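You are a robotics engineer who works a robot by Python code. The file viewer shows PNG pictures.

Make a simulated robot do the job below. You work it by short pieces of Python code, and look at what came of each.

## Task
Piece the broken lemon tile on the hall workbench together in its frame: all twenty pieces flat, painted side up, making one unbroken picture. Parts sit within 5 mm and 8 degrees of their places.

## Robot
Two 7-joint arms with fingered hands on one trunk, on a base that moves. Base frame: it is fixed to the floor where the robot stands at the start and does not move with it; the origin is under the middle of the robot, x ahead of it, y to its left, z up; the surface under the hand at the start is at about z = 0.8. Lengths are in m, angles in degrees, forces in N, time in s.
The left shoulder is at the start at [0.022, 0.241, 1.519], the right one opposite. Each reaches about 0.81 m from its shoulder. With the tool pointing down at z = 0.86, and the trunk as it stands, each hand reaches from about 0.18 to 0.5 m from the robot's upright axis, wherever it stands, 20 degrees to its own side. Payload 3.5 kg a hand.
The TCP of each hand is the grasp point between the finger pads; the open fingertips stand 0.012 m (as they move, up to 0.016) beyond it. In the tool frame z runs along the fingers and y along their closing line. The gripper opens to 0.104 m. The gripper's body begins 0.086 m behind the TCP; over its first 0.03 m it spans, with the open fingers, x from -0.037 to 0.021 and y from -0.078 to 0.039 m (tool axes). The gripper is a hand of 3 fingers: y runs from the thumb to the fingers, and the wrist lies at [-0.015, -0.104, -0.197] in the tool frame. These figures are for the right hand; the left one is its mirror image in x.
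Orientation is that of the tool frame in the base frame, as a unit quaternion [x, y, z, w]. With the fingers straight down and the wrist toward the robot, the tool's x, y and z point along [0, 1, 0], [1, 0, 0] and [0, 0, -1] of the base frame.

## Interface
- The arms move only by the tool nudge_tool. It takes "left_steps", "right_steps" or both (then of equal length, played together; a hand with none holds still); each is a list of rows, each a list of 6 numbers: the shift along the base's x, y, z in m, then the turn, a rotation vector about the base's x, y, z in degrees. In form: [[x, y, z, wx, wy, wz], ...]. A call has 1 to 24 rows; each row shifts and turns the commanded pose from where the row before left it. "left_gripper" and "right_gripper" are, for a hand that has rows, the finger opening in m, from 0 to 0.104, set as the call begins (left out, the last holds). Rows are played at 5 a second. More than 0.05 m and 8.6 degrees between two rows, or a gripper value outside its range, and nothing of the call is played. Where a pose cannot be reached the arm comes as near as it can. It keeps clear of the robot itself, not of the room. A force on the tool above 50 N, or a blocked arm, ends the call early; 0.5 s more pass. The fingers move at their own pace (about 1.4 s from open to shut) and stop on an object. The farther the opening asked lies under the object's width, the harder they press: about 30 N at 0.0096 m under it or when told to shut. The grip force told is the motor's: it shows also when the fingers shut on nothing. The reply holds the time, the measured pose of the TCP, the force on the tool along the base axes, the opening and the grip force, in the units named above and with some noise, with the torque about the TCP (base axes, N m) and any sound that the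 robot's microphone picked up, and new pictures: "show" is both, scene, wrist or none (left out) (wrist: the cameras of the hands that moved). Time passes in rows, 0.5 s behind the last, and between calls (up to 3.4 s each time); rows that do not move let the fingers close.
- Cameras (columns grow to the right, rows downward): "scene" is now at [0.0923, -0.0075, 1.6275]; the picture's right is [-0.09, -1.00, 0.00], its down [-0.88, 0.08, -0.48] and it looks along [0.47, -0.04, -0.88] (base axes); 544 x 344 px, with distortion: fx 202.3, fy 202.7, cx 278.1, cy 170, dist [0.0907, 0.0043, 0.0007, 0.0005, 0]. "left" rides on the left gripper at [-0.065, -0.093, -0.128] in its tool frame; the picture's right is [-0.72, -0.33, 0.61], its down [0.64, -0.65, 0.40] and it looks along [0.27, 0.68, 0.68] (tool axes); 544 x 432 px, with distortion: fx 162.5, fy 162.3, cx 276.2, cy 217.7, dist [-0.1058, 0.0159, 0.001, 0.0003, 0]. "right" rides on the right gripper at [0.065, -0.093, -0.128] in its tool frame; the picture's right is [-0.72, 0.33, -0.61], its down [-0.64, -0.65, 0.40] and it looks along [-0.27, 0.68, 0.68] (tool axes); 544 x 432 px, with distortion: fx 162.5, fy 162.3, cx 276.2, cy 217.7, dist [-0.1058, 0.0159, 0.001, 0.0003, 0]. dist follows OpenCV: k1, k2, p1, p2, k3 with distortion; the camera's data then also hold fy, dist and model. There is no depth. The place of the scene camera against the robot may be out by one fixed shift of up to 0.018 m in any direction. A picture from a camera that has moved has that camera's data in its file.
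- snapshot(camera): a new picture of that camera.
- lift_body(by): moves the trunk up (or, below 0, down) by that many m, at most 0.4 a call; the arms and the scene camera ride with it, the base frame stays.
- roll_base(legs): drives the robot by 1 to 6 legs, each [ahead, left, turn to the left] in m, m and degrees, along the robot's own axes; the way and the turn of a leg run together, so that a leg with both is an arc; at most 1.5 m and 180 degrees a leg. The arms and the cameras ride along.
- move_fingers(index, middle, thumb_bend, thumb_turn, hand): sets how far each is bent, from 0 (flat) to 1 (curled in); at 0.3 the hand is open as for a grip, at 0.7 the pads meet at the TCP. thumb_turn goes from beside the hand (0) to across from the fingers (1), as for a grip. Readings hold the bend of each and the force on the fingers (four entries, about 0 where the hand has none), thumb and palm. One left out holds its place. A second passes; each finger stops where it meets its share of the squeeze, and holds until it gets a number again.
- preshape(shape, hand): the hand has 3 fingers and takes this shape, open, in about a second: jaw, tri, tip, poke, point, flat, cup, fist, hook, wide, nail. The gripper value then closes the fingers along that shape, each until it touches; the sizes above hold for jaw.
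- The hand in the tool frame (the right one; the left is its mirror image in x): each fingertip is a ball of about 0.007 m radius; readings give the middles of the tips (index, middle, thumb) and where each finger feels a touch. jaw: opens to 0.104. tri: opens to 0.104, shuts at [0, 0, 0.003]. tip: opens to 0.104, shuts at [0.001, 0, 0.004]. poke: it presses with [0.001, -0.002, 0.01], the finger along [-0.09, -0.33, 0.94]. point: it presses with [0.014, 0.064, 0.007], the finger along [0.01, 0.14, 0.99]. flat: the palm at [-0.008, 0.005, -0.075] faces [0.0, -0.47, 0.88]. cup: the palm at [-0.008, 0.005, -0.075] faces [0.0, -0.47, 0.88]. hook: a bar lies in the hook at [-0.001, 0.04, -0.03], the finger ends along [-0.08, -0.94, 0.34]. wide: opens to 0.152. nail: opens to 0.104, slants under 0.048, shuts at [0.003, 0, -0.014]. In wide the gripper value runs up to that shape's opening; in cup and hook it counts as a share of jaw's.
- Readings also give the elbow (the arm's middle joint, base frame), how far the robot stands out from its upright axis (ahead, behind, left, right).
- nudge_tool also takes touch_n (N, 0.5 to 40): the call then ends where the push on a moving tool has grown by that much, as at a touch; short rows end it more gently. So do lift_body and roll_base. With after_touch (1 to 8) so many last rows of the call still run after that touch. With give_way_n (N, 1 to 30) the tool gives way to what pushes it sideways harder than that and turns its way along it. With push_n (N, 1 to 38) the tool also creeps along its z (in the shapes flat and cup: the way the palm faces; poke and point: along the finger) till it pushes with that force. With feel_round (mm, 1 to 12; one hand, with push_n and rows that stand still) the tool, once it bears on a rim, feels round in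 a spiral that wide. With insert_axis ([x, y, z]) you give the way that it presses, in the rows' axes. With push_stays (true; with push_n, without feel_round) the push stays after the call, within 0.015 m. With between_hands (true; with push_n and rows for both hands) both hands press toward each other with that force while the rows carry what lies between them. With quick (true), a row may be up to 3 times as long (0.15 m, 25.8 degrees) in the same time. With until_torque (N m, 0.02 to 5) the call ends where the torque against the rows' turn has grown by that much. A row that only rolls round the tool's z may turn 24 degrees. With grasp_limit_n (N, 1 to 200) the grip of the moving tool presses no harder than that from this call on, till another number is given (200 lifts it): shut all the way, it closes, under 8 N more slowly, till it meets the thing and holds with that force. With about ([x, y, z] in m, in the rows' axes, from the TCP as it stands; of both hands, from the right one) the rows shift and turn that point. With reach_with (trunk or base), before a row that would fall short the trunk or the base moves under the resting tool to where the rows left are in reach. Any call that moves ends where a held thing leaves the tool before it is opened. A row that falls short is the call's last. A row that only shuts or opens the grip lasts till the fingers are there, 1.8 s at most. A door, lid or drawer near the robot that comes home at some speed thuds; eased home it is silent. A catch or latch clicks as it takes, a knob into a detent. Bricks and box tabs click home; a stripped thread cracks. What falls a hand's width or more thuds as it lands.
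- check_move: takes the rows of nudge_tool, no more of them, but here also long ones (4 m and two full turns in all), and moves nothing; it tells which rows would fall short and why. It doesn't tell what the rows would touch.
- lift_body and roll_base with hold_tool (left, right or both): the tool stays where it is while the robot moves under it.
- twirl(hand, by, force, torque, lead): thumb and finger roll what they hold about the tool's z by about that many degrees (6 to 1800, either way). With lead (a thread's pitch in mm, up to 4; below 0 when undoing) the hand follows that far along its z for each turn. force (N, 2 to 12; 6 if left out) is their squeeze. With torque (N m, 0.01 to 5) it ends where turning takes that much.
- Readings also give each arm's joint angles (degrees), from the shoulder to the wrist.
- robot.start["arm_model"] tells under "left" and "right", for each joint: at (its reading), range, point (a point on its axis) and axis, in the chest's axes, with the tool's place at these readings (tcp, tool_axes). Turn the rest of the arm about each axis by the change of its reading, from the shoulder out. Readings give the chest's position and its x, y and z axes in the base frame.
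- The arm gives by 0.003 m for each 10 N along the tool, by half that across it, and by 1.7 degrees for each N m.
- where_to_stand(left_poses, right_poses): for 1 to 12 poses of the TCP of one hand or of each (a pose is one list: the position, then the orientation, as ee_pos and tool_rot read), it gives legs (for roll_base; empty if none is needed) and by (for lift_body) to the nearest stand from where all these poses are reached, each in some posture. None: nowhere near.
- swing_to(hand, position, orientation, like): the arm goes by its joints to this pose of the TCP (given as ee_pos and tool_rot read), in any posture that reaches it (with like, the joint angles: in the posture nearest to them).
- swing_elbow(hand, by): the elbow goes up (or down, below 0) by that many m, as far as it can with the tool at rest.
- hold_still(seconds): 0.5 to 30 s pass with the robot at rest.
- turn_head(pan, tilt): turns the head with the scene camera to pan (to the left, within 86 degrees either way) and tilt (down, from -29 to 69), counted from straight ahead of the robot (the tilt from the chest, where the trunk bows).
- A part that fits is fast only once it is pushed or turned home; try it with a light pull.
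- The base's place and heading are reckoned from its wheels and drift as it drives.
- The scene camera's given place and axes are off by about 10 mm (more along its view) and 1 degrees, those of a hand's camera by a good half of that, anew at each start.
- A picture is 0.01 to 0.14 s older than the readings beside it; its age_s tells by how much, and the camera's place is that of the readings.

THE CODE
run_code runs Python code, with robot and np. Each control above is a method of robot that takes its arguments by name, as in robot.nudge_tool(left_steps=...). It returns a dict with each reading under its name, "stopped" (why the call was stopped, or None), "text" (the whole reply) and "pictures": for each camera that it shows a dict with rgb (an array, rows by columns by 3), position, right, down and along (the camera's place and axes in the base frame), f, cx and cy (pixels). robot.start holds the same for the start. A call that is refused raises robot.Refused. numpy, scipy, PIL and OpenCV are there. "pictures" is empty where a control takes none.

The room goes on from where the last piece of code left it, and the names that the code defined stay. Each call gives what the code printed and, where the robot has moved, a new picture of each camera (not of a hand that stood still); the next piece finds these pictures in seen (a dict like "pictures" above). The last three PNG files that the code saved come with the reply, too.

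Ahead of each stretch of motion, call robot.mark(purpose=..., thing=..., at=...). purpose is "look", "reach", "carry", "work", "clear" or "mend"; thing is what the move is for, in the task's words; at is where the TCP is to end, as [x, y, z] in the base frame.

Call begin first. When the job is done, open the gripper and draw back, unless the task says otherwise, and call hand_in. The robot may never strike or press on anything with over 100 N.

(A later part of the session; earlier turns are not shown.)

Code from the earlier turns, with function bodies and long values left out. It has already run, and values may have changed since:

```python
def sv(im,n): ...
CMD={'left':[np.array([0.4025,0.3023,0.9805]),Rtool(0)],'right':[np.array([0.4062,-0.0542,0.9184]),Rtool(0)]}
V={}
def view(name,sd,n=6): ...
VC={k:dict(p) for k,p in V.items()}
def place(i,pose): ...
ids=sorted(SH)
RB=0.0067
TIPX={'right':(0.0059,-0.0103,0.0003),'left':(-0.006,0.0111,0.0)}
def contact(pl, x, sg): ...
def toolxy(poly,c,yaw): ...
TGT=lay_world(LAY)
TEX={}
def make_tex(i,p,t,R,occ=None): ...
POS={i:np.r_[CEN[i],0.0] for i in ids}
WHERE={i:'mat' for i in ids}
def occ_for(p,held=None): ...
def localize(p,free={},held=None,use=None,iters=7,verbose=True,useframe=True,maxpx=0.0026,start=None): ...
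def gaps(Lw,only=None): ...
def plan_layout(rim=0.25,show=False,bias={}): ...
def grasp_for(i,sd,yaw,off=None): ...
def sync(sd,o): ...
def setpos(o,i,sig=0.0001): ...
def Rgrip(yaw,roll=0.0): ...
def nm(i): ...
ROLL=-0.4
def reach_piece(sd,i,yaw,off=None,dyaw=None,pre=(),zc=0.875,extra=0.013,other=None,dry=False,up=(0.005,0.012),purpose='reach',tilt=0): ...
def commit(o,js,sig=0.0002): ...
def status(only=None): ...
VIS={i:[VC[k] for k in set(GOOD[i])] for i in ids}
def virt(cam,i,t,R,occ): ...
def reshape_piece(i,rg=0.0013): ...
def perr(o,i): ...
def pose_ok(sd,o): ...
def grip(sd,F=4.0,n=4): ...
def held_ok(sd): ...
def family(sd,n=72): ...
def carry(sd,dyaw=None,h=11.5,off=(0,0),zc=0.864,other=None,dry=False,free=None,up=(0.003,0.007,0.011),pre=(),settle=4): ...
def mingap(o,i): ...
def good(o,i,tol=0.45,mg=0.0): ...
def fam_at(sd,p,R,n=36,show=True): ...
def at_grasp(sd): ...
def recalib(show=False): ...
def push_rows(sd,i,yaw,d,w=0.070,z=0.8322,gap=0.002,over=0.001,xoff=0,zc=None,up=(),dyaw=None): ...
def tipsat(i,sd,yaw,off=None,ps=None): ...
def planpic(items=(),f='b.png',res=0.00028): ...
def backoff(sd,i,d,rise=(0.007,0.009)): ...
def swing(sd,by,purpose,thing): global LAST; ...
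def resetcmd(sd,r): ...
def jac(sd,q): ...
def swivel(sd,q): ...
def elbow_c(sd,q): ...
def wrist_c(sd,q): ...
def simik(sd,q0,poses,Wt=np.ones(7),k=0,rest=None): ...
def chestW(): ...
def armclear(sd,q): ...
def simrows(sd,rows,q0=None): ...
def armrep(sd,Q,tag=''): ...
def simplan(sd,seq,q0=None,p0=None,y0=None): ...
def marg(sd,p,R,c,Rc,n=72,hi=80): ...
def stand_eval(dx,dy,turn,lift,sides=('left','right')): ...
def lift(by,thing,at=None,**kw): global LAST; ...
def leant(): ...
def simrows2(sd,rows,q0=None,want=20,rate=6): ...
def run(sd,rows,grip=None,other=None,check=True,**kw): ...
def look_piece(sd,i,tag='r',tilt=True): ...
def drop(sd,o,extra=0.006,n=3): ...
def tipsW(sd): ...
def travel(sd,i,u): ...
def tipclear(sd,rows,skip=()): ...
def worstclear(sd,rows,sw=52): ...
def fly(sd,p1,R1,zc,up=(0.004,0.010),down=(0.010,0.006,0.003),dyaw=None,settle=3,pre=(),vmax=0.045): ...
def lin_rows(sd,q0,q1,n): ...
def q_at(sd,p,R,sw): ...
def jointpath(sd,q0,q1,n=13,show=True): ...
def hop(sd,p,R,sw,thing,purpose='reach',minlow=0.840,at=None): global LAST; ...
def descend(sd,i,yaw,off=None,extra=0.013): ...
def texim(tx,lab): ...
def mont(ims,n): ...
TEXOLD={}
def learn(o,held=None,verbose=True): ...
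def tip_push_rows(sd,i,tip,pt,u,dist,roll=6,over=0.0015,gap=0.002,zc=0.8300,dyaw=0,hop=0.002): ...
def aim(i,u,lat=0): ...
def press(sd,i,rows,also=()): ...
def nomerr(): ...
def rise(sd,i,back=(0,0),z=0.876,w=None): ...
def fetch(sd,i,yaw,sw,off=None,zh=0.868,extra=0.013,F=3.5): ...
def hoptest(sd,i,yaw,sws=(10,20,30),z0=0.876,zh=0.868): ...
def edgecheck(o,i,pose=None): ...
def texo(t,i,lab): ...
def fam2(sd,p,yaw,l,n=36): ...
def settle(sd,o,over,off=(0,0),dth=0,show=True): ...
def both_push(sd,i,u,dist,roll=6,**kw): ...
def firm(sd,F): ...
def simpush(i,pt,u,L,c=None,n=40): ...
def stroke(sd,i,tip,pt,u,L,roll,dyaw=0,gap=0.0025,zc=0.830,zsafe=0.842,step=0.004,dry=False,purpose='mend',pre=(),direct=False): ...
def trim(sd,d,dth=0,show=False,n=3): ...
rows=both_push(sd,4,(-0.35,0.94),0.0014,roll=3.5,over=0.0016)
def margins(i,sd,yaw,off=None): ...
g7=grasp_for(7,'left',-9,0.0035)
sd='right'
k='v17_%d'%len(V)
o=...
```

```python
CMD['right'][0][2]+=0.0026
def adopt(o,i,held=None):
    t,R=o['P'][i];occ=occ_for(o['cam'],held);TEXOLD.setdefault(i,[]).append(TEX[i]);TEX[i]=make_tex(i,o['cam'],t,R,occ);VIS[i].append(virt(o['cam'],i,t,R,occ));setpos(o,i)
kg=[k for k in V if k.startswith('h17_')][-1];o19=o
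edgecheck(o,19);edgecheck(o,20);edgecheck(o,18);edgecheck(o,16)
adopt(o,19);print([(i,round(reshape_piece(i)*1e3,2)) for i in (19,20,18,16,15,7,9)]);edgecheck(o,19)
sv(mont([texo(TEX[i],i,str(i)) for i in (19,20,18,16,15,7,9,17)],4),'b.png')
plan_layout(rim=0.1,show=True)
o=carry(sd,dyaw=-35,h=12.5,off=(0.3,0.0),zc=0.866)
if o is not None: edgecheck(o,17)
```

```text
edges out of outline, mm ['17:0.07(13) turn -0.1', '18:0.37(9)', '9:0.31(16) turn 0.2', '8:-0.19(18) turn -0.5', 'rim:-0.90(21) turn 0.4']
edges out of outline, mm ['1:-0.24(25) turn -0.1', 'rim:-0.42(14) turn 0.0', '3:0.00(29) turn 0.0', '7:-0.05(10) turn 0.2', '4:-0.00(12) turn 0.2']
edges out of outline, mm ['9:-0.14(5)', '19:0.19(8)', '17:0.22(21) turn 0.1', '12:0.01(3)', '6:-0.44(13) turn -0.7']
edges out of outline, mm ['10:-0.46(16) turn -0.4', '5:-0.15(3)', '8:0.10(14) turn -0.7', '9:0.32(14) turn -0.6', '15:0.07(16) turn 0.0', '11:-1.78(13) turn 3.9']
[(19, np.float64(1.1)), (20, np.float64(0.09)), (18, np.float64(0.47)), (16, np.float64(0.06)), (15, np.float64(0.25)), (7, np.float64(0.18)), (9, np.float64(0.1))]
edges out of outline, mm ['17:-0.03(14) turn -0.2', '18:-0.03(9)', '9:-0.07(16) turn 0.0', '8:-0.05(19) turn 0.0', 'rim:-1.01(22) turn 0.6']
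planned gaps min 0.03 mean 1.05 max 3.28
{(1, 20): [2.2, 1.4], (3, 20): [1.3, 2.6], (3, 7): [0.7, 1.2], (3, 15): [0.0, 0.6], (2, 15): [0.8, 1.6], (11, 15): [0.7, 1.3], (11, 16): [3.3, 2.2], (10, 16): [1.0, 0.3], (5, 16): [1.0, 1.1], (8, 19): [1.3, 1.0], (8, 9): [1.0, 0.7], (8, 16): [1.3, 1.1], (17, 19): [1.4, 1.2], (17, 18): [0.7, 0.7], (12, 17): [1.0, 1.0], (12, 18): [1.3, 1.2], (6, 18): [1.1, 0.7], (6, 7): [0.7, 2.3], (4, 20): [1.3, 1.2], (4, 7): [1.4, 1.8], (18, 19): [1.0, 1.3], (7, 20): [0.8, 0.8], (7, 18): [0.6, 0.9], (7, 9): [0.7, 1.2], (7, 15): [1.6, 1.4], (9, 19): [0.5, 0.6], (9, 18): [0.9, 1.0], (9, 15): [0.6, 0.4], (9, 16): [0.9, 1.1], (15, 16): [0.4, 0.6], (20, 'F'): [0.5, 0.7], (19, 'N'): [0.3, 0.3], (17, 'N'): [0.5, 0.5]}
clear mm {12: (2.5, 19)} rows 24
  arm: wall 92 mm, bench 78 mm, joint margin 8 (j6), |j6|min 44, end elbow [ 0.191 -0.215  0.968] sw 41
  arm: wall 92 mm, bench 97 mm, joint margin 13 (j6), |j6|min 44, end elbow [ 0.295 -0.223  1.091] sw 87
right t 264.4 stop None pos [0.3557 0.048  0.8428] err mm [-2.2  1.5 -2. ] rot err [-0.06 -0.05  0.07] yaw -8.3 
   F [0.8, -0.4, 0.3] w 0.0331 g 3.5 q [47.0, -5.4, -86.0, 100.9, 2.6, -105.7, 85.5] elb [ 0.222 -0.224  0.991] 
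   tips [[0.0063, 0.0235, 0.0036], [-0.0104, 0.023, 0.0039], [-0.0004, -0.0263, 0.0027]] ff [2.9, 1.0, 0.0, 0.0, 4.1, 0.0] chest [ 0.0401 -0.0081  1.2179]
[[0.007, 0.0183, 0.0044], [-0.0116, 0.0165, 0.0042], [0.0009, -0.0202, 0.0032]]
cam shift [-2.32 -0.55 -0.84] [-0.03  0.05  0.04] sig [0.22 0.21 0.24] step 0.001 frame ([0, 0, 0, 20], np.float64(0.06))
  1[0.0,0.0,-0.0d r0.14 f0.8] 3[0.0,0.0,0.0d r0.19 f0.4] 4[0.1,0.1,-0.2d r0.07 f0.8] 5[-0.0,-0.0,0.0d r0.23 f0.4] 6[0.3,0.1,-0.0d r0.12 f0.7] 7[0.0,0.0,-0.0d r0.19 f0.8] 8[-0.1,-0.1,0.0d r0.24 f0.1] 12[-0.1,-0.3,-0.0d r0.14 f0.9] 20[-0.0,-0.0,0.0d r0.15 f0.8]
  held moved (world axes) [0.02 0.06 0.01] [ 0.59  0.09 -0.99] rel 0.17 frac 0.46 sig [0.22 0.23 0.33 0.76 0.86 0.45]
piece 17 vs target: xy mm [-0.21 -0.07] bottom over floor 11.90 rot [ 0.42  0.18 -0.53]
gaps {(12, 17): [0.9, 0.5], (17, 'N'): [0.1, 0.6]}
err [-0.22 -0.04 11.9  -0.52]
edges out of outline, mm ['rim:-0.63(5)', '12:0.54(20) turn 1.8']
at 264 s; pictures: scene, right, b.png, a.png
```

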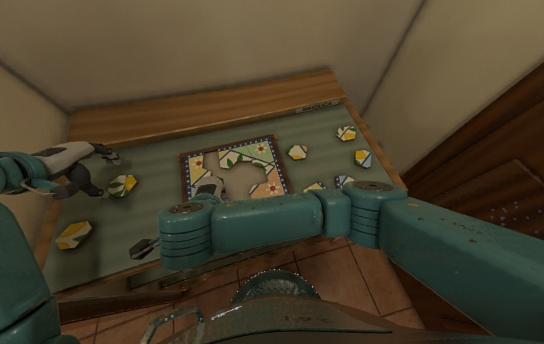

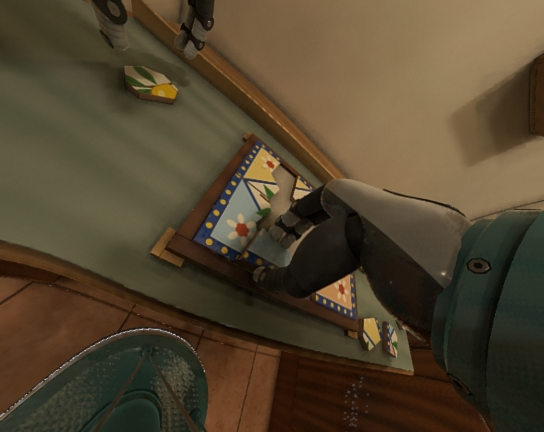

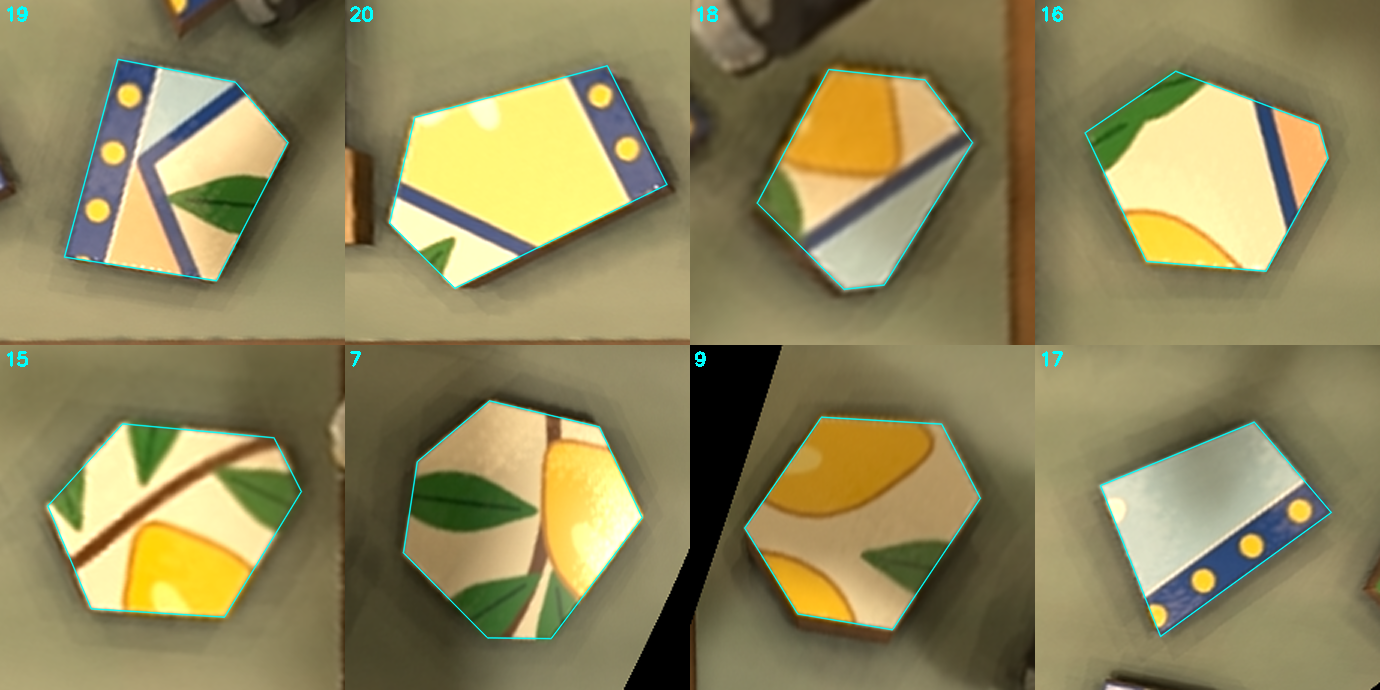

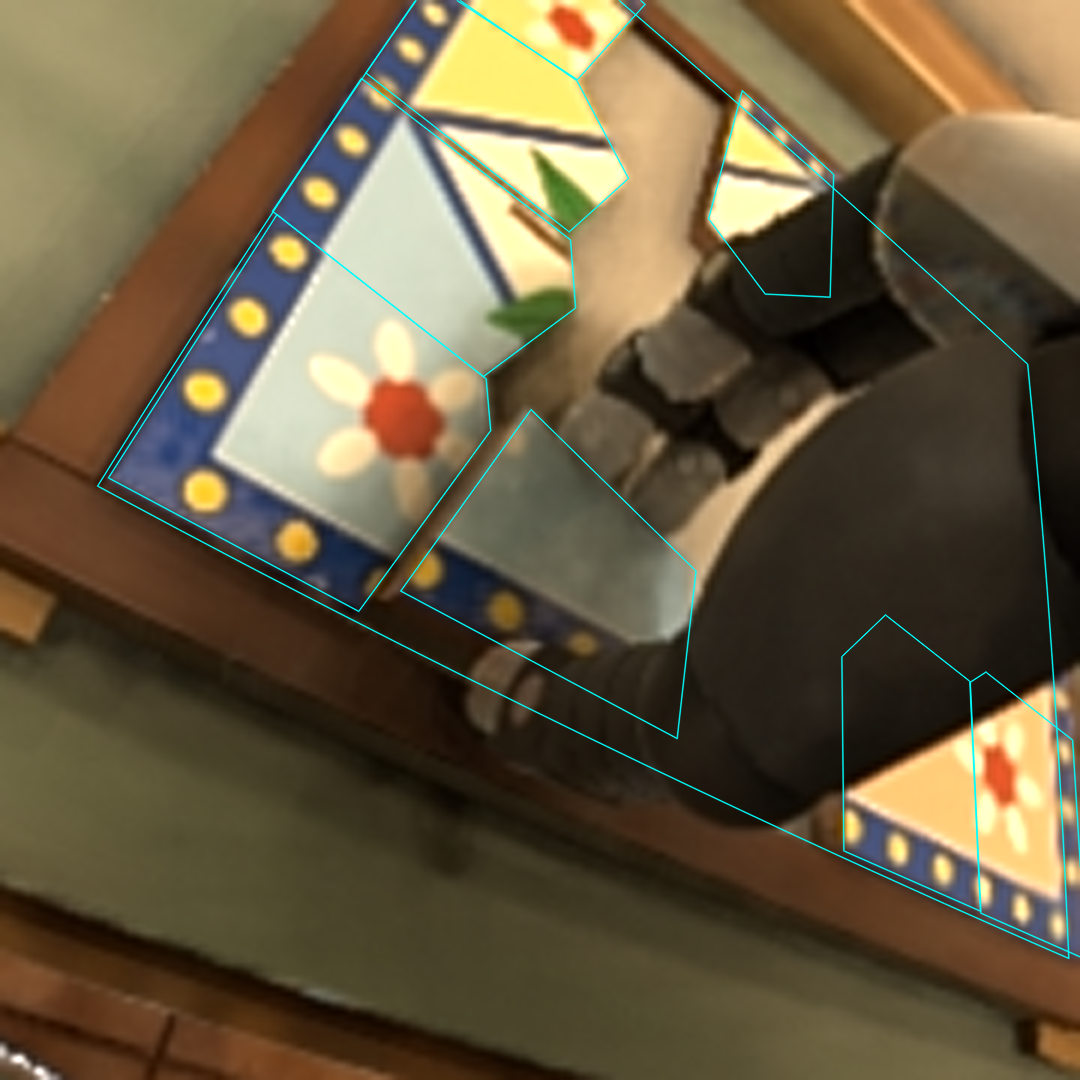

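```python
o=settle(sd,o,'rim',off=(0.6,-0.4),dth=-0.52)
if mingap(o,17)>0.35 and perr(o,17)[2]<8: o=drop(sd,o);learn(o);edgecheck(o,17)
```

```text
right t 265.7 stop None pos [0.3568 0.0461 0.8395] err mm [-1.9  0.   0.2] rot err [-0.06 -0.05  0.07] yaw -8.3 
   F [-0.2, -0.9, -1.1] w 0.0331 g 3.7 q [47.3, -5.1, -86.8, 100.3, 3.0, -104.8, 86.3] elb [ 0.222 -0.229  0.992] 
   tips [[0.0063, 0.0235, 0.0036], [-0.0104, 0.023, 0.0039], [-0.0004, -0.0263, 0.0027]] ff [3.0, 1.1, 0.0, 0.0, 4.1, 0.1] chest [ 0.04   -0.0081  1.2181]
[[0.0069, 0.0182, 0.0039], [-0.0112, 0.017, 0.0043], [0.0018, -0.0198, 0.0024]] [-0.06, -0.17, -0.3]
cam shift [-2.03 -0.03 -0.57] [-0.03  0.03  0.07] sig [0.22 0.21 0.23] step 0.001 frame ([0, 0, 0, 20], np.float64(0.04))
  1[-0.0,0.1,-0.0d r0.15 f0.8] 3[0.1,0.0,-0.0d r0.18 f0.4] 4[0.1,0.1,-0.1d r0.07 f0.8] 5[-0.0,-0.0,0.0d r0.23 f0.4] 6[0.3,0.1,0.0d r0.12 f0.7] 7[0.0,-0.0,-0.0d r0.20 f0.8] 8[-0.1,-0.1,0.0d r0.24 f0.1] 12[-0.1,-0.4,0.0d r0.14 f0.9] 20[-0.0,0.0,0.0d r0.14 f0.8]
  held moved (world axes) [0.01 0.06 0.01] [ 0.57  0.08 -1.02] rel 0.17 frac 0.46 sig [0.22 0.23 0.33 0.76 0.86 0.45]
piece 17 vs target: xy mm [ 0.54 -0.86] bottom over floor 6.86 rot [ 0.41  0.15 -0.54]
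gaps {(12, 17): [1.5, 1.0], (17, 'N'): [0.8, 1.3]}
err [ 0.53 -0.83  6.86 -0.54]
right t 267.3 stop None pos [0.3568 0.0462 0.8397] err mm [-1.9  0.1  0.4] rot err [-0.06 -0.05  0.07] yaw -8.3 
   F [-0.2, 0.2, -0.1] w 0.042 g 0.1 q [47.4, -5.1, -86.8, 100.3, 3.0, -104.8, 86.3] elb [ 0.222 -0.229  0.992] 
   tips [[0.0063, 0.0295, 0.004], [-0.0107, 0.029, 0.0036], [0.0004, -0.0296, 0.0031]] ff [0.0, 0.0, 0.0, 0.0, 0.0, 0.0] chest [ 0.04   -0.0081  1.2181]
None
17 [0.352  0.0464 0.8302] [ -2.68  -1.64 -36.43] sig [0.64 0.62 1.15 1.71 1.7  0.89]
cam shift [-2.07 -0.1  -0.5 ] [-0.03  0.02  0.08] sig [0.23 0.21 0.24] step 0.001 frame ([0, 0, 0, 20], np.float64(0.04))
  1[-0.0,0.0,-0.0d r0.15 f0.8] 3[0.0,0.0,-0.1d r0.18 f0.4] 4[0.1,0.1,-0.1d r0.07 f0.8] 5[-0.0,-0.0,0.0d r0.23 f0.4] 6[0.2,0.0,0.0d r0.12 f0.7] 7[-0.0,-0.0,-0.0d r0.20 f0.8] 8[-0.1,-0.1,0.0d r0.21 f0.1] 12[-0.2,-0.4,0.0d r0.14 f0.9] 17[0.5,0.4,0.8d r0.28 f0.6] 20[-0.0,0.0,0.0d r0.14 f0.8]
shift [0.54 0.38 0.78]
gaps {(12, 17): [0.7, 0.9], (17, 'N'): [1.7, 1.5]}
edges out of outline, mm ['18:0.34(10) turn 1.1', 'rim:-0.62(6)', '12:1.08(17) turn 1.1']
at 267 s; pictures: scene, right, a.png
```

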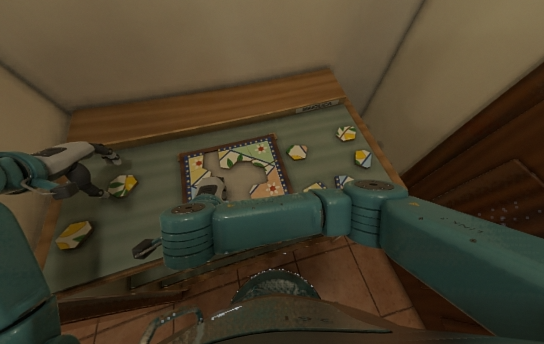

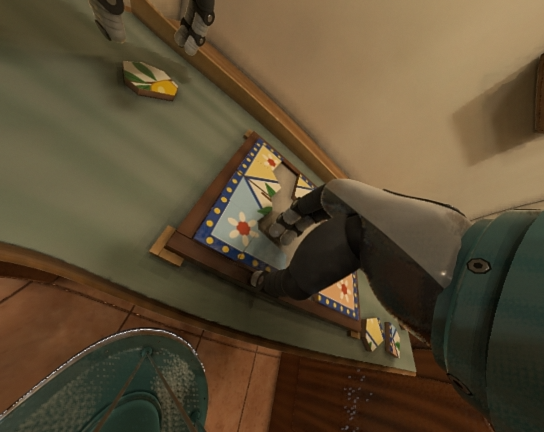

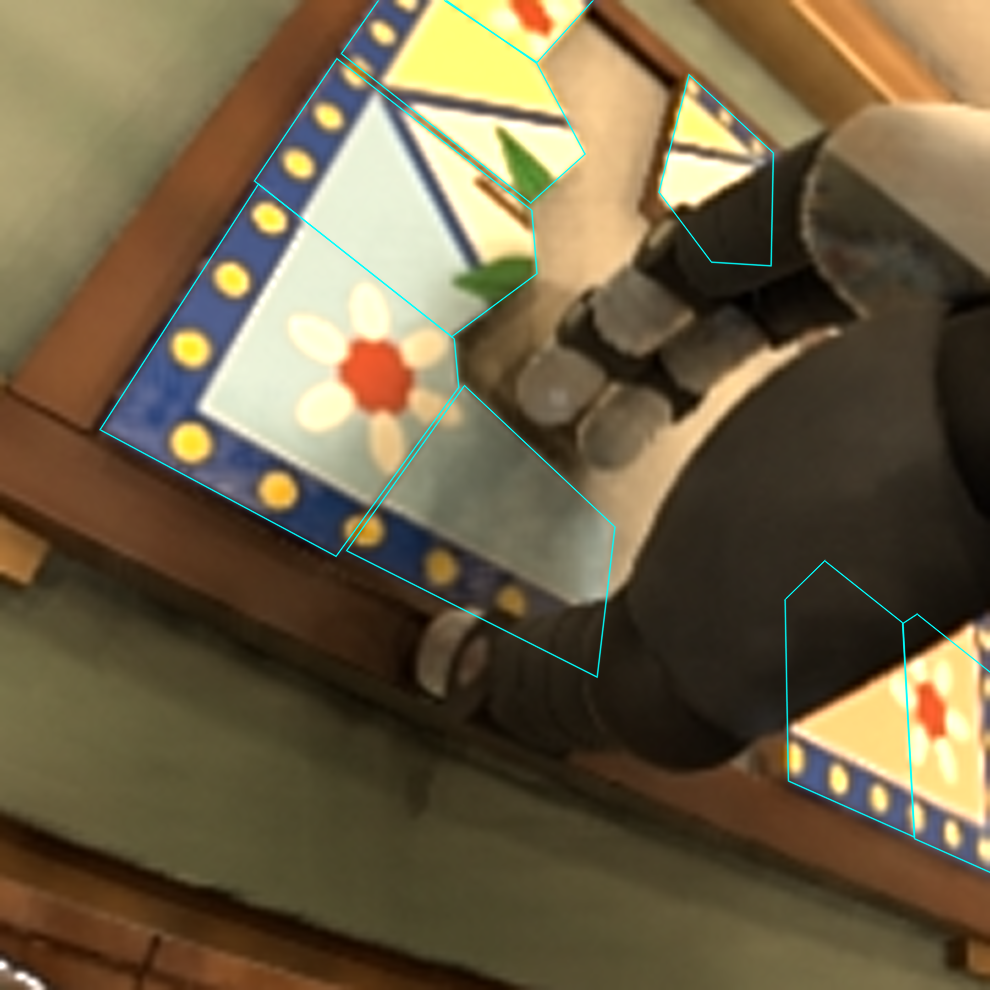

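```python
rows=both_push(sd,17,(-0.85,0.52),0.0022,roll=6,over=0.0018,gap=0.0025);print(np.round(rows,4))
o=press(sd,17,rows,also=[12]);learn(o);edgecheck(o,17)
```

```text
travel [0.0054 0.0062]
0 [0.8313 0.8318 0.8371] ['17:2.1', '17:3.0', 'rim:5.7']
1 [0.8298 0.8302 0.8365] ['17:1.9', '17:2.8', 'rim:5.1']
3 [0.8298 0.8302 0.8365] ['17:-1.2', '17:-0.3', 'rim:5.1']
4 [0.8298 0.8302 0.8365] ['17:-4.2', '17:-3.3', 'rim:5.2']
[[-0.0024  0.0017 -0.0005  0.7507  5.0444 -0.0082]
 [ 0.0001 -0.     -0.0011  0.1325  0.8902 -0.0014]
 [ 0.      0.      0.      0.      0.      0.    ]
 [-0.0028  0.0017  0.      0.      0.      0.    ]
 [-0.0028  0.0017  0.      0.      0.      0.    ]
 [ 0.      0.      0.      0.      0.      0.    ]
 [ 0.      0.      0.      0.      0.      0.    ]]
right t 269.2 stop None pos [0.3504 0.0506 0.8385] err mm [-0.5 -0.5  0.7] rot err [ 0.   -0.06 -0.25] yaw -8.6 
   F [1.8, -0.5, -0.4] w 0.044 g 0.0 q [52.4, -5.8, -88.0, 98.8, 14.4, -104.2, 90.6] elb [ 0.241 -0.226  1.007] 
   tips [[0.0058, 0.0302, 0.0034], [-0.0107, 0.029, 0.0036], [0.0004, -0.0296, 0.0031]] ff [1.4, 0.4, 0.0, 0.0, 0.0, 0.0] chest [ 0.0417 -0.0084  1.2178]
[[0.0066, 0.0232, 0.0052], [-0.011, 0.0225, 0.0048], None] [1.41, -0.24, 0.15]
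17 [0.351  0.0467 0.8285] [ -0.67  -2.08 -35.51] sig [0.58 0.72 1.3  2.16 2.37 1.07]
cam shift [-2.25 -0.91 -0.14] [-0.04  0.04  0.05] sig [0.23 0.22 0.23] step 0.001 frame ([2, 0, 0, 21], np.float64(0.03))
  1[0.0,-0.0,-0.1d r0.15 f0.8] 3[0.0,0.1,-0.0d r0.15 f0.4] 4[0.1,0.0,-0.1d r0.06 f0.8] 5[-0.0,-0.1,0.0d r0.24 f0.4] 6[0.2,0.0,0.0d r0.11 f0.7] 7[-0.0,0.0,-0.0d r0.20 f0.8] 12[-0.0,0.0,-0.0d r0.14 f0.9] 17[-1.9,0.8,-0.0d r0.36 f0.6] 20[-0.0,-0.0,0.0d r0.15 f0.8]
shift [-1.86  0.75 -0.04]
gaps {(12, 17): [0.5, 0.6], (17, 'N'): [-0.1, -0.3]}
gaps {(12, 17): [0.5, 0.6], (6, 12): [-0.1, -0.2], (12, 'N'): [-0.3, -0.2], (12, 'L'): [0.5, 0.7]}
edges out of outline, mm ['rim:-0.69(7)', '12:0.97(11) turn 0.9']
at 269 s; pictures: scene, right, a.png
```

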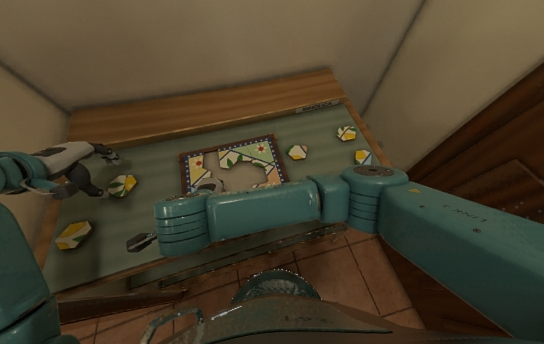

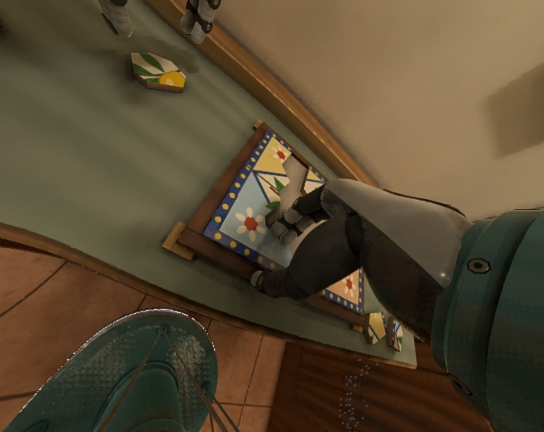

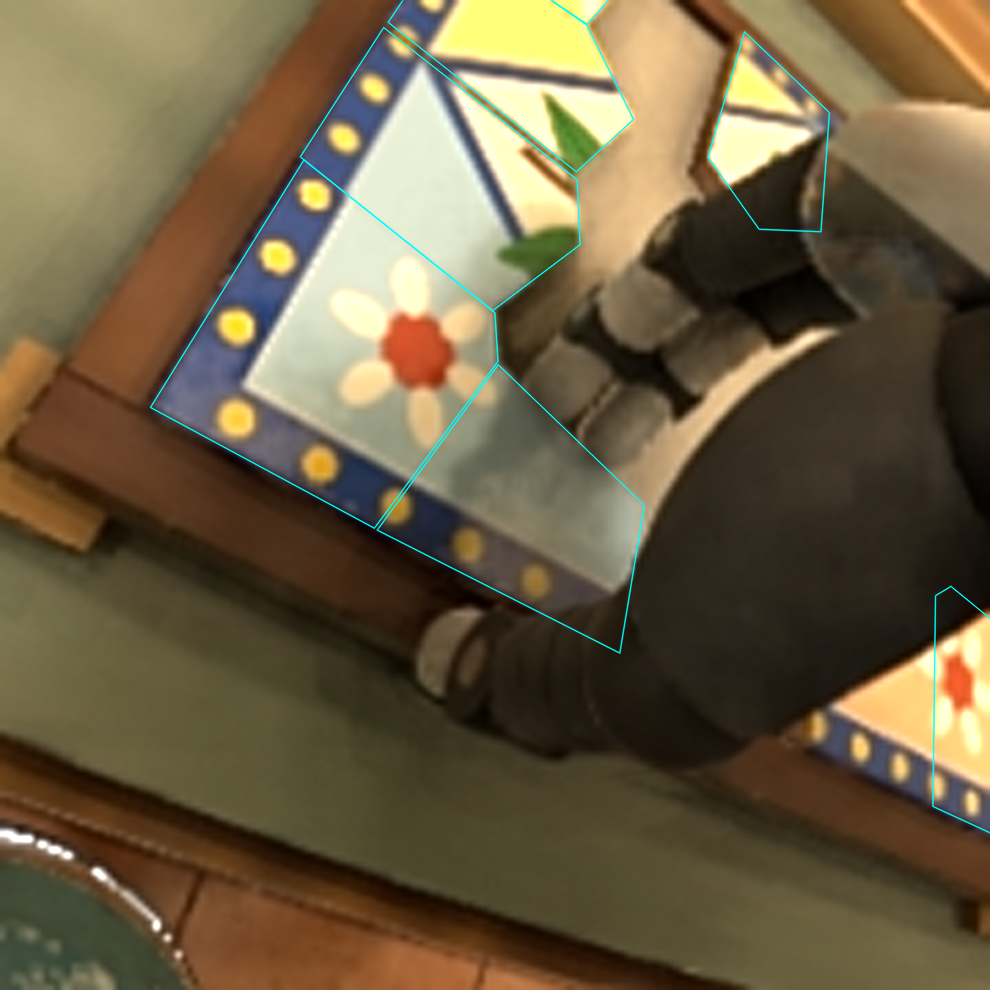

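```python
hoptest(sd,19,-9,sws=(35,50,65),z0=0.876,zh=0.862)
g=grasp_for(19,sd,-9,-0.005)
for sw in (35,50,65):
    qa=q_at(sd,np.r_[g['tcp'],0.862],Rgrip(-9,ROLL),sw);d_=np.r_[TGT[19][:2]-g['tcp'],0]
    rs=np.r_[[[0,0,-0.038,0,0,0],[0,0,0.035,0,0,0]],np.tile(np.r_[d_/13,0,0,105/13],(13,1)),[[0,0,-0.018,0,0,0]]];Q=simrows(sd,rs,qa);armrep(sd,Q)
```

```text
arm: wall 212 mm, bench 81 mm, joint margin 5 (j6), |j6|min 87, end elbow [-0.005 -0.395  0.951] sw 35
   sw 35 [  1.  31. -17. 138.   9. -87.  33.] low 0.835 high 0.878 xmax 0.359
  arm: wall 158 mm, bench 74 mm, joint margin 5 (j6), |j6|min 84, end elbow [ 0.014 -0.449  0.988] sw 50
   sw 50 [  7.  44. -28. 138.  12. -84.  47.] low 0.820 high 0.878 xmax 0.355
  arm: wall 117 mm, bench 83 mm, joint margin 5 (j6), |j6|min 81, end elbow [ 0.042 -0.49   1.033] sw 65
   sw 65 [ 19.  55. -44. 138.  15. -81.  61.] low 0.813 high 0.878 xmax 0.359
  arm: wall 202 mm, bench 81 mm, joint margin 6 (j4), |j6|min 78, end elbow [ 0.2   -0.312  0.979] sw 42
  arm: wall 158 mm, bench 97 mm, joint margin 6 (j4), |j6|min 71, end elbow [ 0.218 -0.332  1.   ] sw 52
  arm: wall 118 mm, bench 125 mm, joint margin 6 (j4), |j6|min 63, end elbow [ 0.238 -0.348  1.029] sw 63
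at 269 s; pictures: none, as the robot has not moved
```

```python
pre=[[0.003,-0.0015,0,0,0,0]]
rows=reach_piece(sd,19,-9,off=-0.005,zc=0.862,pre=pre,up=(0.006,0.010),dry=True)
for f_ in (simrows,simrows2):
    Q=f_(sd,rows);armrep(sd,Q);print(np.round(Q[-1]))
    d_=np.r_[TGT[19][:2]-g['tcp'],0];rs=np.r_[[[0,0,0.035,0,0,0]],np.tile(np.r_[d_/13,0,0,105/13],(13,1)),[[0,0,-0.018,0,0,0]]];Q=simrows(sd,rs,Q[-1]);armrep(sd,Q);print(np.round(Q[-1]))
hoptest(sd,19,-9,sws=(20,28),z0=0.876,zh=0.875)
```

```text
{'i': 19, 'sd': 'right', 'yaw': -9, 'off': np.float64(-0.005), 'tcp': array([ 0.3317, -0.2794]), 'w': np.float64(0.0537), 'dy': np.float64(0.0006), 'angs': [-2, -2, 0], 'worst': np.float64(2.0077924371393387)}
clear mm {19: (5.0, 17)} rows 23
every row is in reach
right fingertips at the last pose, as now bent (base frame): [[0.506, -0.325, 0.822], [0.505, -0.342, 0.822], [0.446, -0.333, 0.822]]
  arm: wall 89 mm, bench 106 mm, joint margin 7 (j4), |j6|min 72, end elbow [ 0.095 -0.514  1.089] sw 86
[ 49.  61. -84. 133.  10. -72.  83.]
  arm: wall 87 mm, bench 151 mm, joint margin 6 (j4), |j6|min 40, end elbow [ 0.286 -0.359  1.119] sw 93
[  79.   18. -102.   97.   91.  -42.  -33.]
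  arm: wall 92 mm, bench 127 mm, joint margin 7 (j4), |j6|min 69, end elbow [ 0.163 -0.511  1.161] sw 109
[  86.   55. -126.  133.   10.  -69.  106.]
  arm: wall 89 mm, bench 151 mm, joint margin -0 (j3), |j6|min 4, end elbow [ 0.319 -0.25   1.272] sw 151
[ 112.   -6. -147.   97.   36.   14.   55.]
  arm: wall 272 mm, bench 70 mm, joint margin 4 (j4), |j6|min 92, end elbow [-0.005 -0.335  0.926] sw 20
   sw 20 [ -1.  18.  -9. 140.   6. -92.  19.] low 0.860 high 0.895 xmax 0.368
  arm: wall 240 mm, bench 70 mm, joint margin 4 (j4), |j6|min 91, end elbow [-0.003 -0.367  0.937] sw 27
   sw 28 [  0.  25. -13. 140.   9. -91.  26.] low 0.853 high 0.884 xmax 0.363
at 269 s; pictures: scene
```

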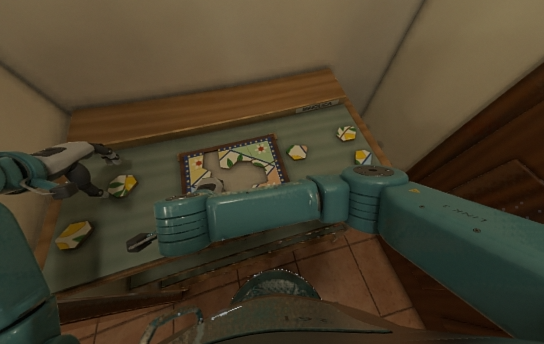

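```python
o=rise(sd,17,(0.003,-0.0015),z=0.876,w=0.066)
o=fetch(sd,19,-9,28,off=-0.0045,zh=0.870,extra=0.013,F=4.5)
```

```text
right t 270.4 stop None pos [0.3517 0.0506 0.8766] err mm [-2.2  1.  -0.4] rot err [ 0.   -0.06 -0.25] yaw -8.6 
   F [0.3, 1.0, 0.5] w 0.0668 g 0.0 q [60.7, -6.5, -88.8, 102.6, 23.5, -107.6, 95.3] elb [ 0.267 -0.23   1.042] 
   tips [[0.0066, 0.0403, 0.0033], [-0.0116, 0.0397, 0.0041], [0.0002, -0.0405, 0.0027]] ff [0.1, 0.0, 0.1, 0.1, 0.0, 0.0] chest [ 0.0413 -0.0083  1.2182]
cam shift [-2.9  -0.33 -0.55] [0.07 0.02 0.07] sig [0.28 0.24 0.26] step 0.001 frame ([7, 0, 0, 21], np.float64(0.07))
  1[-0.0,-0.0,-0.1d r0.13 f0.8] 3[-0.1,-0.0,0.0d r0.20 f0.4] 4[0.1,0.0,-0.1d r0.07 f0.8] 5[-0.0,-0.0,0.0d r0.36 f0.1] 6[0.2,-0.0,-0.1d r0.10 f0.7] 7[-0.0,0.0,-0.1d r0.20 f0.8] 12[0.1,0.0,0.1d r0.17 f0.9] 17[0.0,0.3,-0.1d r0.30 f0.8] 20[-0.0,-0.0,0.0d r0.14 f0.8]
gaps {(12, 17): [0.3, 0.3], (17, 'N'): [-0.1, -0.3]}
  arm: wall 241 mm, bench 82 mm, joint margin 5 (j4), |j6|min 90, end elbow [-0.004 -0.366  0.937] sw 27
lowest tip 0.8542
right t 273.0 stop None pos [ 0.3348 -0.2805  0.8703] err mm [-0.5  0.2  0. ] rot err [-0.09  0.13  0.27] yaw -8.4 
   F [-0.6, -0.6, -0.5] w 0.0668 g 0.1 q [0.5, 25.2, -14.1, 139.1, 8.0, -90.1, 26.7] elb [-0.006 -0.367  0.938] 
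   tips [[0.0066, 0.0403, 0.0033], [-0.0116, 0.0397, 0.0041], [0.0002, -0.0405, 0.0027]] ff [0.0, 0.0, 0.0, 0.0, 0.0, 0.0] chest [ 0.0415 -0.0083  1.2178]
cam shift [-0.6  -0.95 -0.29] [-0.07  0.03  0.05] sig [0.18 0.21 0.2 ] step 0.000 frame ([6, 0, 0, 0], np.float64(0.52))
  2[-0.0,0.0,-0.2d r0.18 f0.8] 3[0.0,0.0,-0.1d r0.08 f0.8] 5[0.0,0.0,0.0d r0.14 f0.9] 8[0.1,-0.1,-0.2d r0.08 f0.9] 10[0.0,0.0,-0.1d r0.16 f0.8] 11[-0.1,0.0,0.3d r0.06 f0.8] 13[-0.0,-0.0,-0.2d r0.08 f0.7] 14[0.0,0.0,0.0d r0.14 f0.7] 16[0.0,0.0,-0.0d r0.09 f0.8] 19[0.0,0.1,-0.0d r0.19 f0.8] 20[-0.0,-0.0,0.0d r0.06 f0.9]
clear mm {19: (5.0, 2)} rows 8
  arm: wall 241 mm, bench 134 mm, joint margin 6 (j4), |j6|min 80, end elbow [-0.025 -0.362  0.938] sw 28
  arm: wall 241 mm, bench 134 mm, joint margin 6 (j4), |j6|min 80, end elbow [-0.025 -0.362  0.938] sw 28
right t 274.7 stop None pos [ 0.3357 -0.2786  0.825 ] err mm [ 0.4  0.4 -0.2] rot err [-0.22  0.02  0.02] yaw -8.9 
   F [0.0, 0.0, 0.2] w 0.0668 g 0.1 q [-4.2, 24.4, -15.9, 132.8, 3.7, -79.8, 27.3] elb [-0.025 -0.361  0.937] 
   tips [[0.0066, 0.0403, 0.0033], [-0.0116, 0.0397, 0.0041], [0.0002, -0.0405, 0.0027]] ff [0.1, 0.0, 0.0, 0.0, 0.0, 0.0] chest [ 0.0415 -0.0084  1.2178]
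cam shift [-0.36 -0.75 -1.01] [0.06 0.01 0.06] sig [0.14 0.18 0.17] step 0.002 frame None
  2[-0.0,0.0,-0.1d r0.19 f0.8] 3[0.0,0.0,-0.0d r0.11 f0.7] 5[0.0,0.0,0.0d r0.14 f0.9] 8[0.0,-0.0,-0.2d r0.07 f0.7] 10[0.1,-0.0,-0.1d r0.16 f0.8] 11[-0.0,0.1,0.3d r0.06 f0.8] 13[-0.0,0.0,-0.3d r0.09 f0.7] 14[0.0,-0.1,-0.1d r0.14 f0.7] 16[0.0,0.0,0.0d r0.08 f0.8] 19[-0.0,-0.0,0.0d r0.19 f0.6] 20[-0.0,-0.0,-0.0d r0.05 f0.9]
tool error mm [ 0.03  0.79 -0.15] [-0.05 -0.04 -0.16] None
right t 276.5 stop None pos [ 0.3359 -0.2786  0.8251] err mm [ 0.6  0.4 -0.1] rot err [-0.15 -0.07  0.02] yaw -8.9 
   F [0.6, 0.2, 0.3] w 0.0494 g 4.3 q [-4.2, 24.5, -15.9, 132.8, 3.7, -79.8, 27.3] elb [-0.026 -0.363  0.934] 
   tips [[0.0052, 0.0309, 0.0047], [-0.0104, 0.0311, 0.0038], [-0.0002, -0.0341, 0.0026]] ff [2.7, 1.9, 0.0, 0.0, 4.3, 0.0] chest [ 0.0415 -0.0085  1.2178]
[[0.0062, 0.0265, 0.0038], [-0.0096, 0.0246, 0.0038], [0.0001, -0.0281, 0.0028]]
cam shift [-0.33 -0.76 -0.84] [0.05 0.01 0.06] sig [0.14 0.18 0.17] step 0.001 frame None
  2[-0.0,0.0,-0.1d r0.19 f0.8] 3[-0.0,0.0,-0.1d r0.11 f0.7] 5[0.0,0.0,0.0d r0.14 f0.9] 8[0.0,0.0,-0.2d r0.07 f0.7] 10[0.1,-0.0,-0.0d r0.16 f0.8] 11[-0.0,0.1,0.4d r0.06 f0.8] 13[-0.0,0.0,-0.3d r0.09 f0.7] 14[0.0,-0.1,-0.1d r0.14 f0.7] 16[0.0,-0.0,-0.0d r0.09 f0.8] 19[-1.5,-0.1,0.7d r0.17 f0.5] 20[-0.0,-0.0,-0.0d r0.05 f0.9]
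in hand [-5.58 -1.73  2.38] tool [ 0.3317 -0.2791  0.8239]
True
edges out of outline, mm ['8:0.10(3)', 'rim:-0.38(21) turn 0.0']
at 277 s; pictures: scene, right, a.png
```

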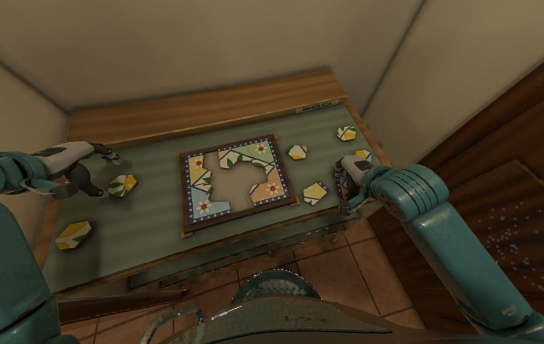

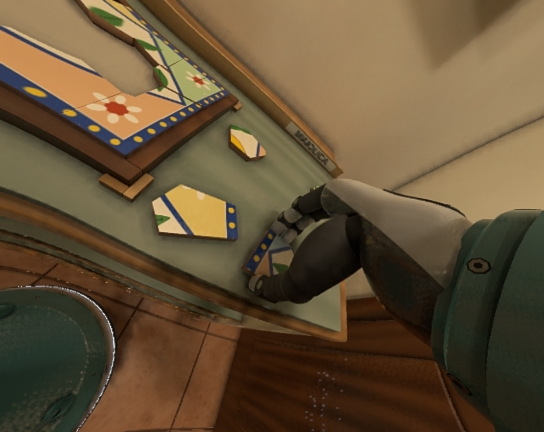

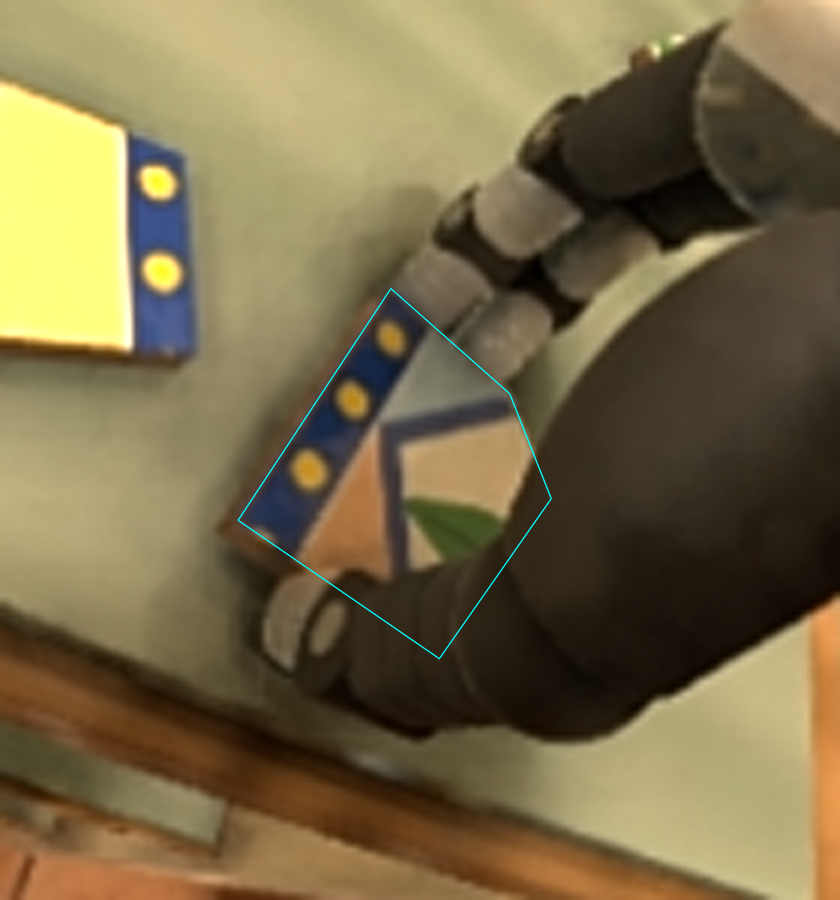

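```python
plan_layout(rim=0.1);L_={i:(POS[i] if WHERE[i]=='frame' else TGT[i]) for i in ids};print({k:np.round(v,1).tolist() for k,v in gaps(L_,[19]).items()})
o=carry(sd,dyaw=105,h=13,off=(0.6,0.0),zc=0.862)
if o is not None: edgecheck(o,19)
```

```text
planned gaps min 0.03 mean 1.10 max 3.29
{(8, 19): [1.4, 1.0], (17, 19): [2.0, 1.7], (18, 19): [0.8, 1.1], (9, 19): [0.5, 0.6], (19, 'N'): [0.3, 0.3]}
clear mm {8: (3.0, 20), 17: (3.0, 20)} rows 25
  arm: wall 208 mm, bench 75 mm, joint margin 8 (j4), |j6|min 80, end elbow [ 0.19  -0.302  0.97 ] sw 37
  arm: wall 208 mm, bench 75 mm, joint margin 8 (j4), |j6|min 80, end elbow [ 0.19  -0.302  0.97 ] sw 37
   elbow on the way [ 0.094 -0.364  0.948] [21.1, 22.6, -37.9, 125.0, 36.7, -81.9, -8.6]
right t 282.1 stop None pos [ 0.3535 -0.0059  0.846 ] err mm [-0.5 -0.1 -0.2] rot err [ 0.03  0.07 -0.05] yaw 95.9 
   F [0.3, 0.7, -0.7] w 0.0491 g 4.5 q [40.5, 9.9, -54.2, 98.4, 60.9, -81.8, -43.5] elb [ 0.198 -0.307  0.973] 
   tips [[0.0052, 0.0309, 0.0047], [-0.0104, 0.0311, 0.0038], [-0.0002, -0.0341, 0.0026]] ff [2.5, 1.8, 0.1, 0.0, 4.3, 0.0] chest [ 0.0407 -0.0082  1.2181]
[[0.0063, 0.0263, 0.0035], [-0.0097, 0.024, 0.0041], [0.0001, -0.0283, 0.0033]]
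cam shift [-0.73 -0.15 -1.32] [-0.05  0.04  0.09] sig [0.19 0.27 0.25] step 0.001 frame ([4, 0, 0, 0], np.float64(0.3))
  2[-0.1,0.1,-0.1d r0.17 f0.8] 3[-0.1,0.1,-0.1d r0.08 f0.8] 5[0.1,0.1,0.0d r0.22 f0.9] 8[-0.0,0.0,-0.1d r0.18 f0.8] 10[0.1,-0.0,-0.2d r0.13 f0.7] 11[-0.1,-0.0,0.4d r0.08 f0.7] 12[-0.1,0.1,-0.1d r0.38 f0.2] 13[0.0,-0.1,-0.2d r0.06 f0.8] 14[0.1,-0.2,-0.3d r0.08 f0.2]
  held moved (world axes) [-0.09 -0.1  -0.12] [-0.23  1.82  0.16] rel 0.15 frac 0.48 sig [0.13 0.23 0.3  0.43 0.54 0.19]
piece 19 vs target: xy mm [ 1.2  -0.14] bottom over floor 13.08 rot [0.   1.95 0.13]
gaps {(8, 19): [1.0, 0.8], (17, 19): [2.2, 2.0], (19, 'N'): [1.2, 1.1]}
err [ 1.02 -0.14 13.08  0.12]
edges out of outline, mm ['8:-0.01(3)', 'rim:-0.65(17) turn -0.7']
at 282 s; pictures: scene, right, a.png
```

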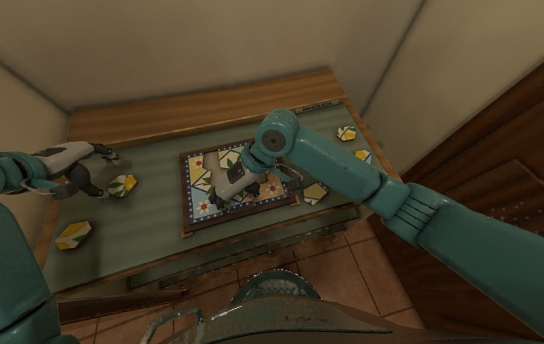

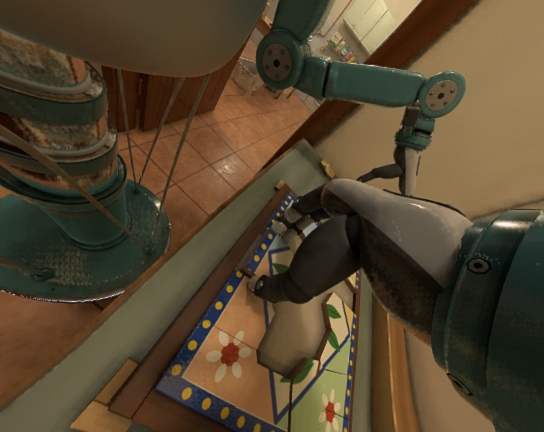

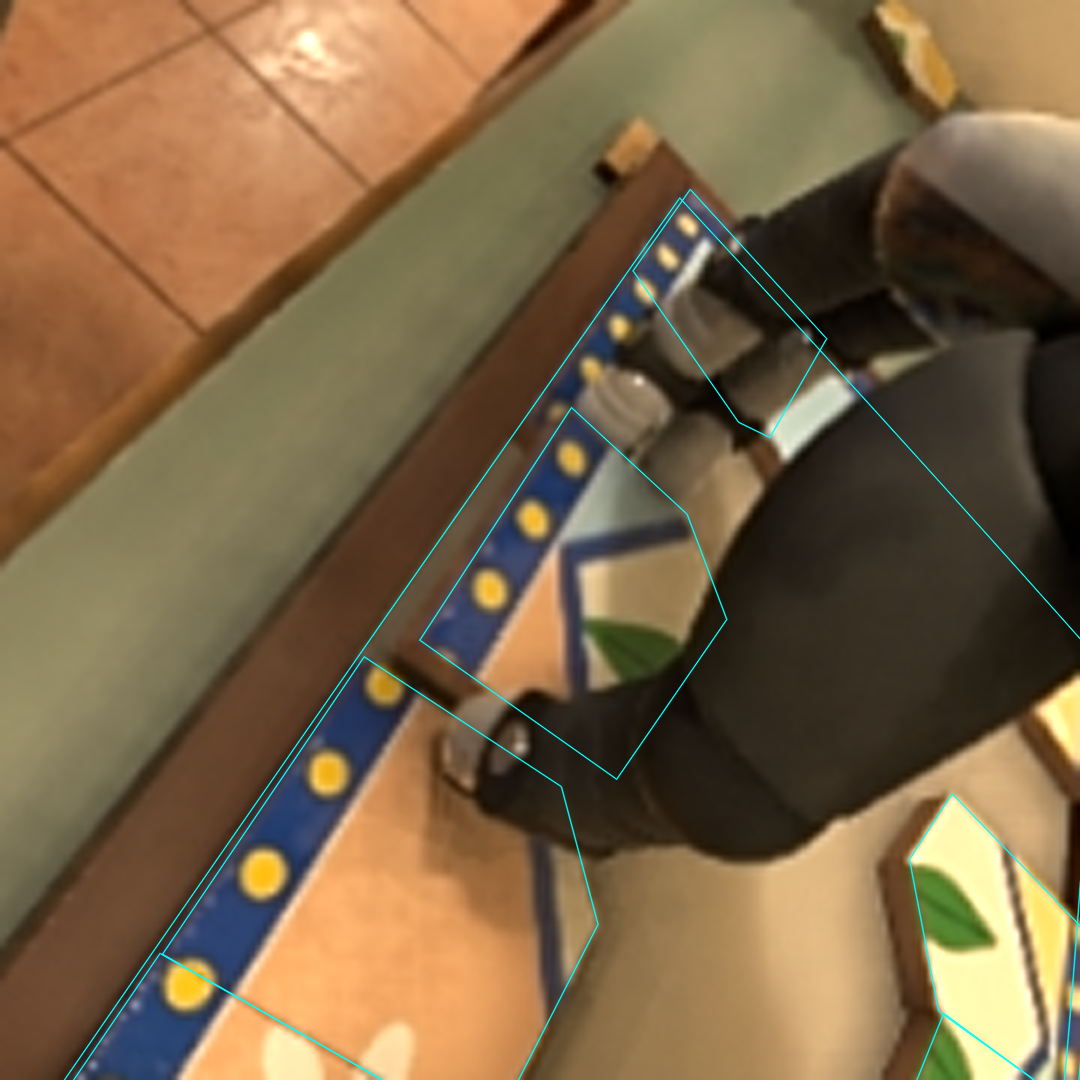

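```python
import inspect
print(sd, o.keys() if isinstance(o,dict) else type(o))
print(mingap(o,19))
```

```text
right dict_keys(['cam', 'P', 'infos', 'C', 'sig', 'tool', 'held', 'heldW', 'name'])
0.8060851589504027
at 282 s; pictures: none, as the robot has not moved
```

```python
o=settle(sd,o,'piece',off=(0.8,0.4))
print(mingap(o,19))
```

```text
right t 283.2 stop None pos [ 0.3529 -0.0056  0.843 ] err mm [-0.8 -0.4  0.5] rot err [0.03 0.18 0.07] yaw 95.9 
   F [-0.1, -0.2, -0.2] w 0.0491 g 4.5 q [40.2, 9.9, -54.5, 98.2, 60.6, -81.3, -43.8] elb [ 0.192 -0.307  0.975] 
   tips [[0.0052, 0.0309, 0.0047], [-0.0104, 0.0311, 0.0038], [-0.0002, -0.0341, 0.0026]] ff [2.5, 1.8, 0.0, 0.0, 4.3, 0.0] chest [ 0.0407 -0.0082  1.2181]
[[0.0057, 0.0254, 0.0036], [-0.0102, 0.0246, 0.0043], [0.0005, -0.0276, 0.0027]] [-0.42, -0.03, -0.53]
cam shift [-1.19 -0.73 -0.51] [0.05 0.01 0.07] sig [0.19 0.28 0.27] step 0.001 frame ([6, 0, 0, 0], np.float64(0.41))
  2[-0.1,0.1,-0.1d r0.18 f0.8] 3[-0.1,0.1,0.0d r0.08 f0.8] 5[0.1,0.1,0.0d r0.20 f0.9] 8[0.0,0.1,-0.1d r0.20 f0.8] 10[0.1,-0.0,-0.3d r0.11 f0.7] 11[-0.1,-0.1,0.4d r0.09 f0.7] 13[0.0,-0.1,-0.2d r0.06 f0.8] 14[0.1,-0.2,-0.1d r0.09 f0.1]
  held moved (world axes) [-0.09 -0.1  -0.12] [-0.19  1.79  0.17] rel 0.15 frac 0.48 sig [0.13 0.23 0.3  0.43 0.54 0.19]
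piece 19 vs target: xy mm [0.3 0.3] bottom over floor 9.55 rot [0.07 1.96 0.14]
gaps {(8, 19): [1.6, 1.4], (17, 19): [1.6, 1.4], (19, 'N'): [0.3, 0.2]}
err [0.12 0.31 9.56 0.13]
0.32924456446350603
at 283 s; pictures: scene, right, a.png
```

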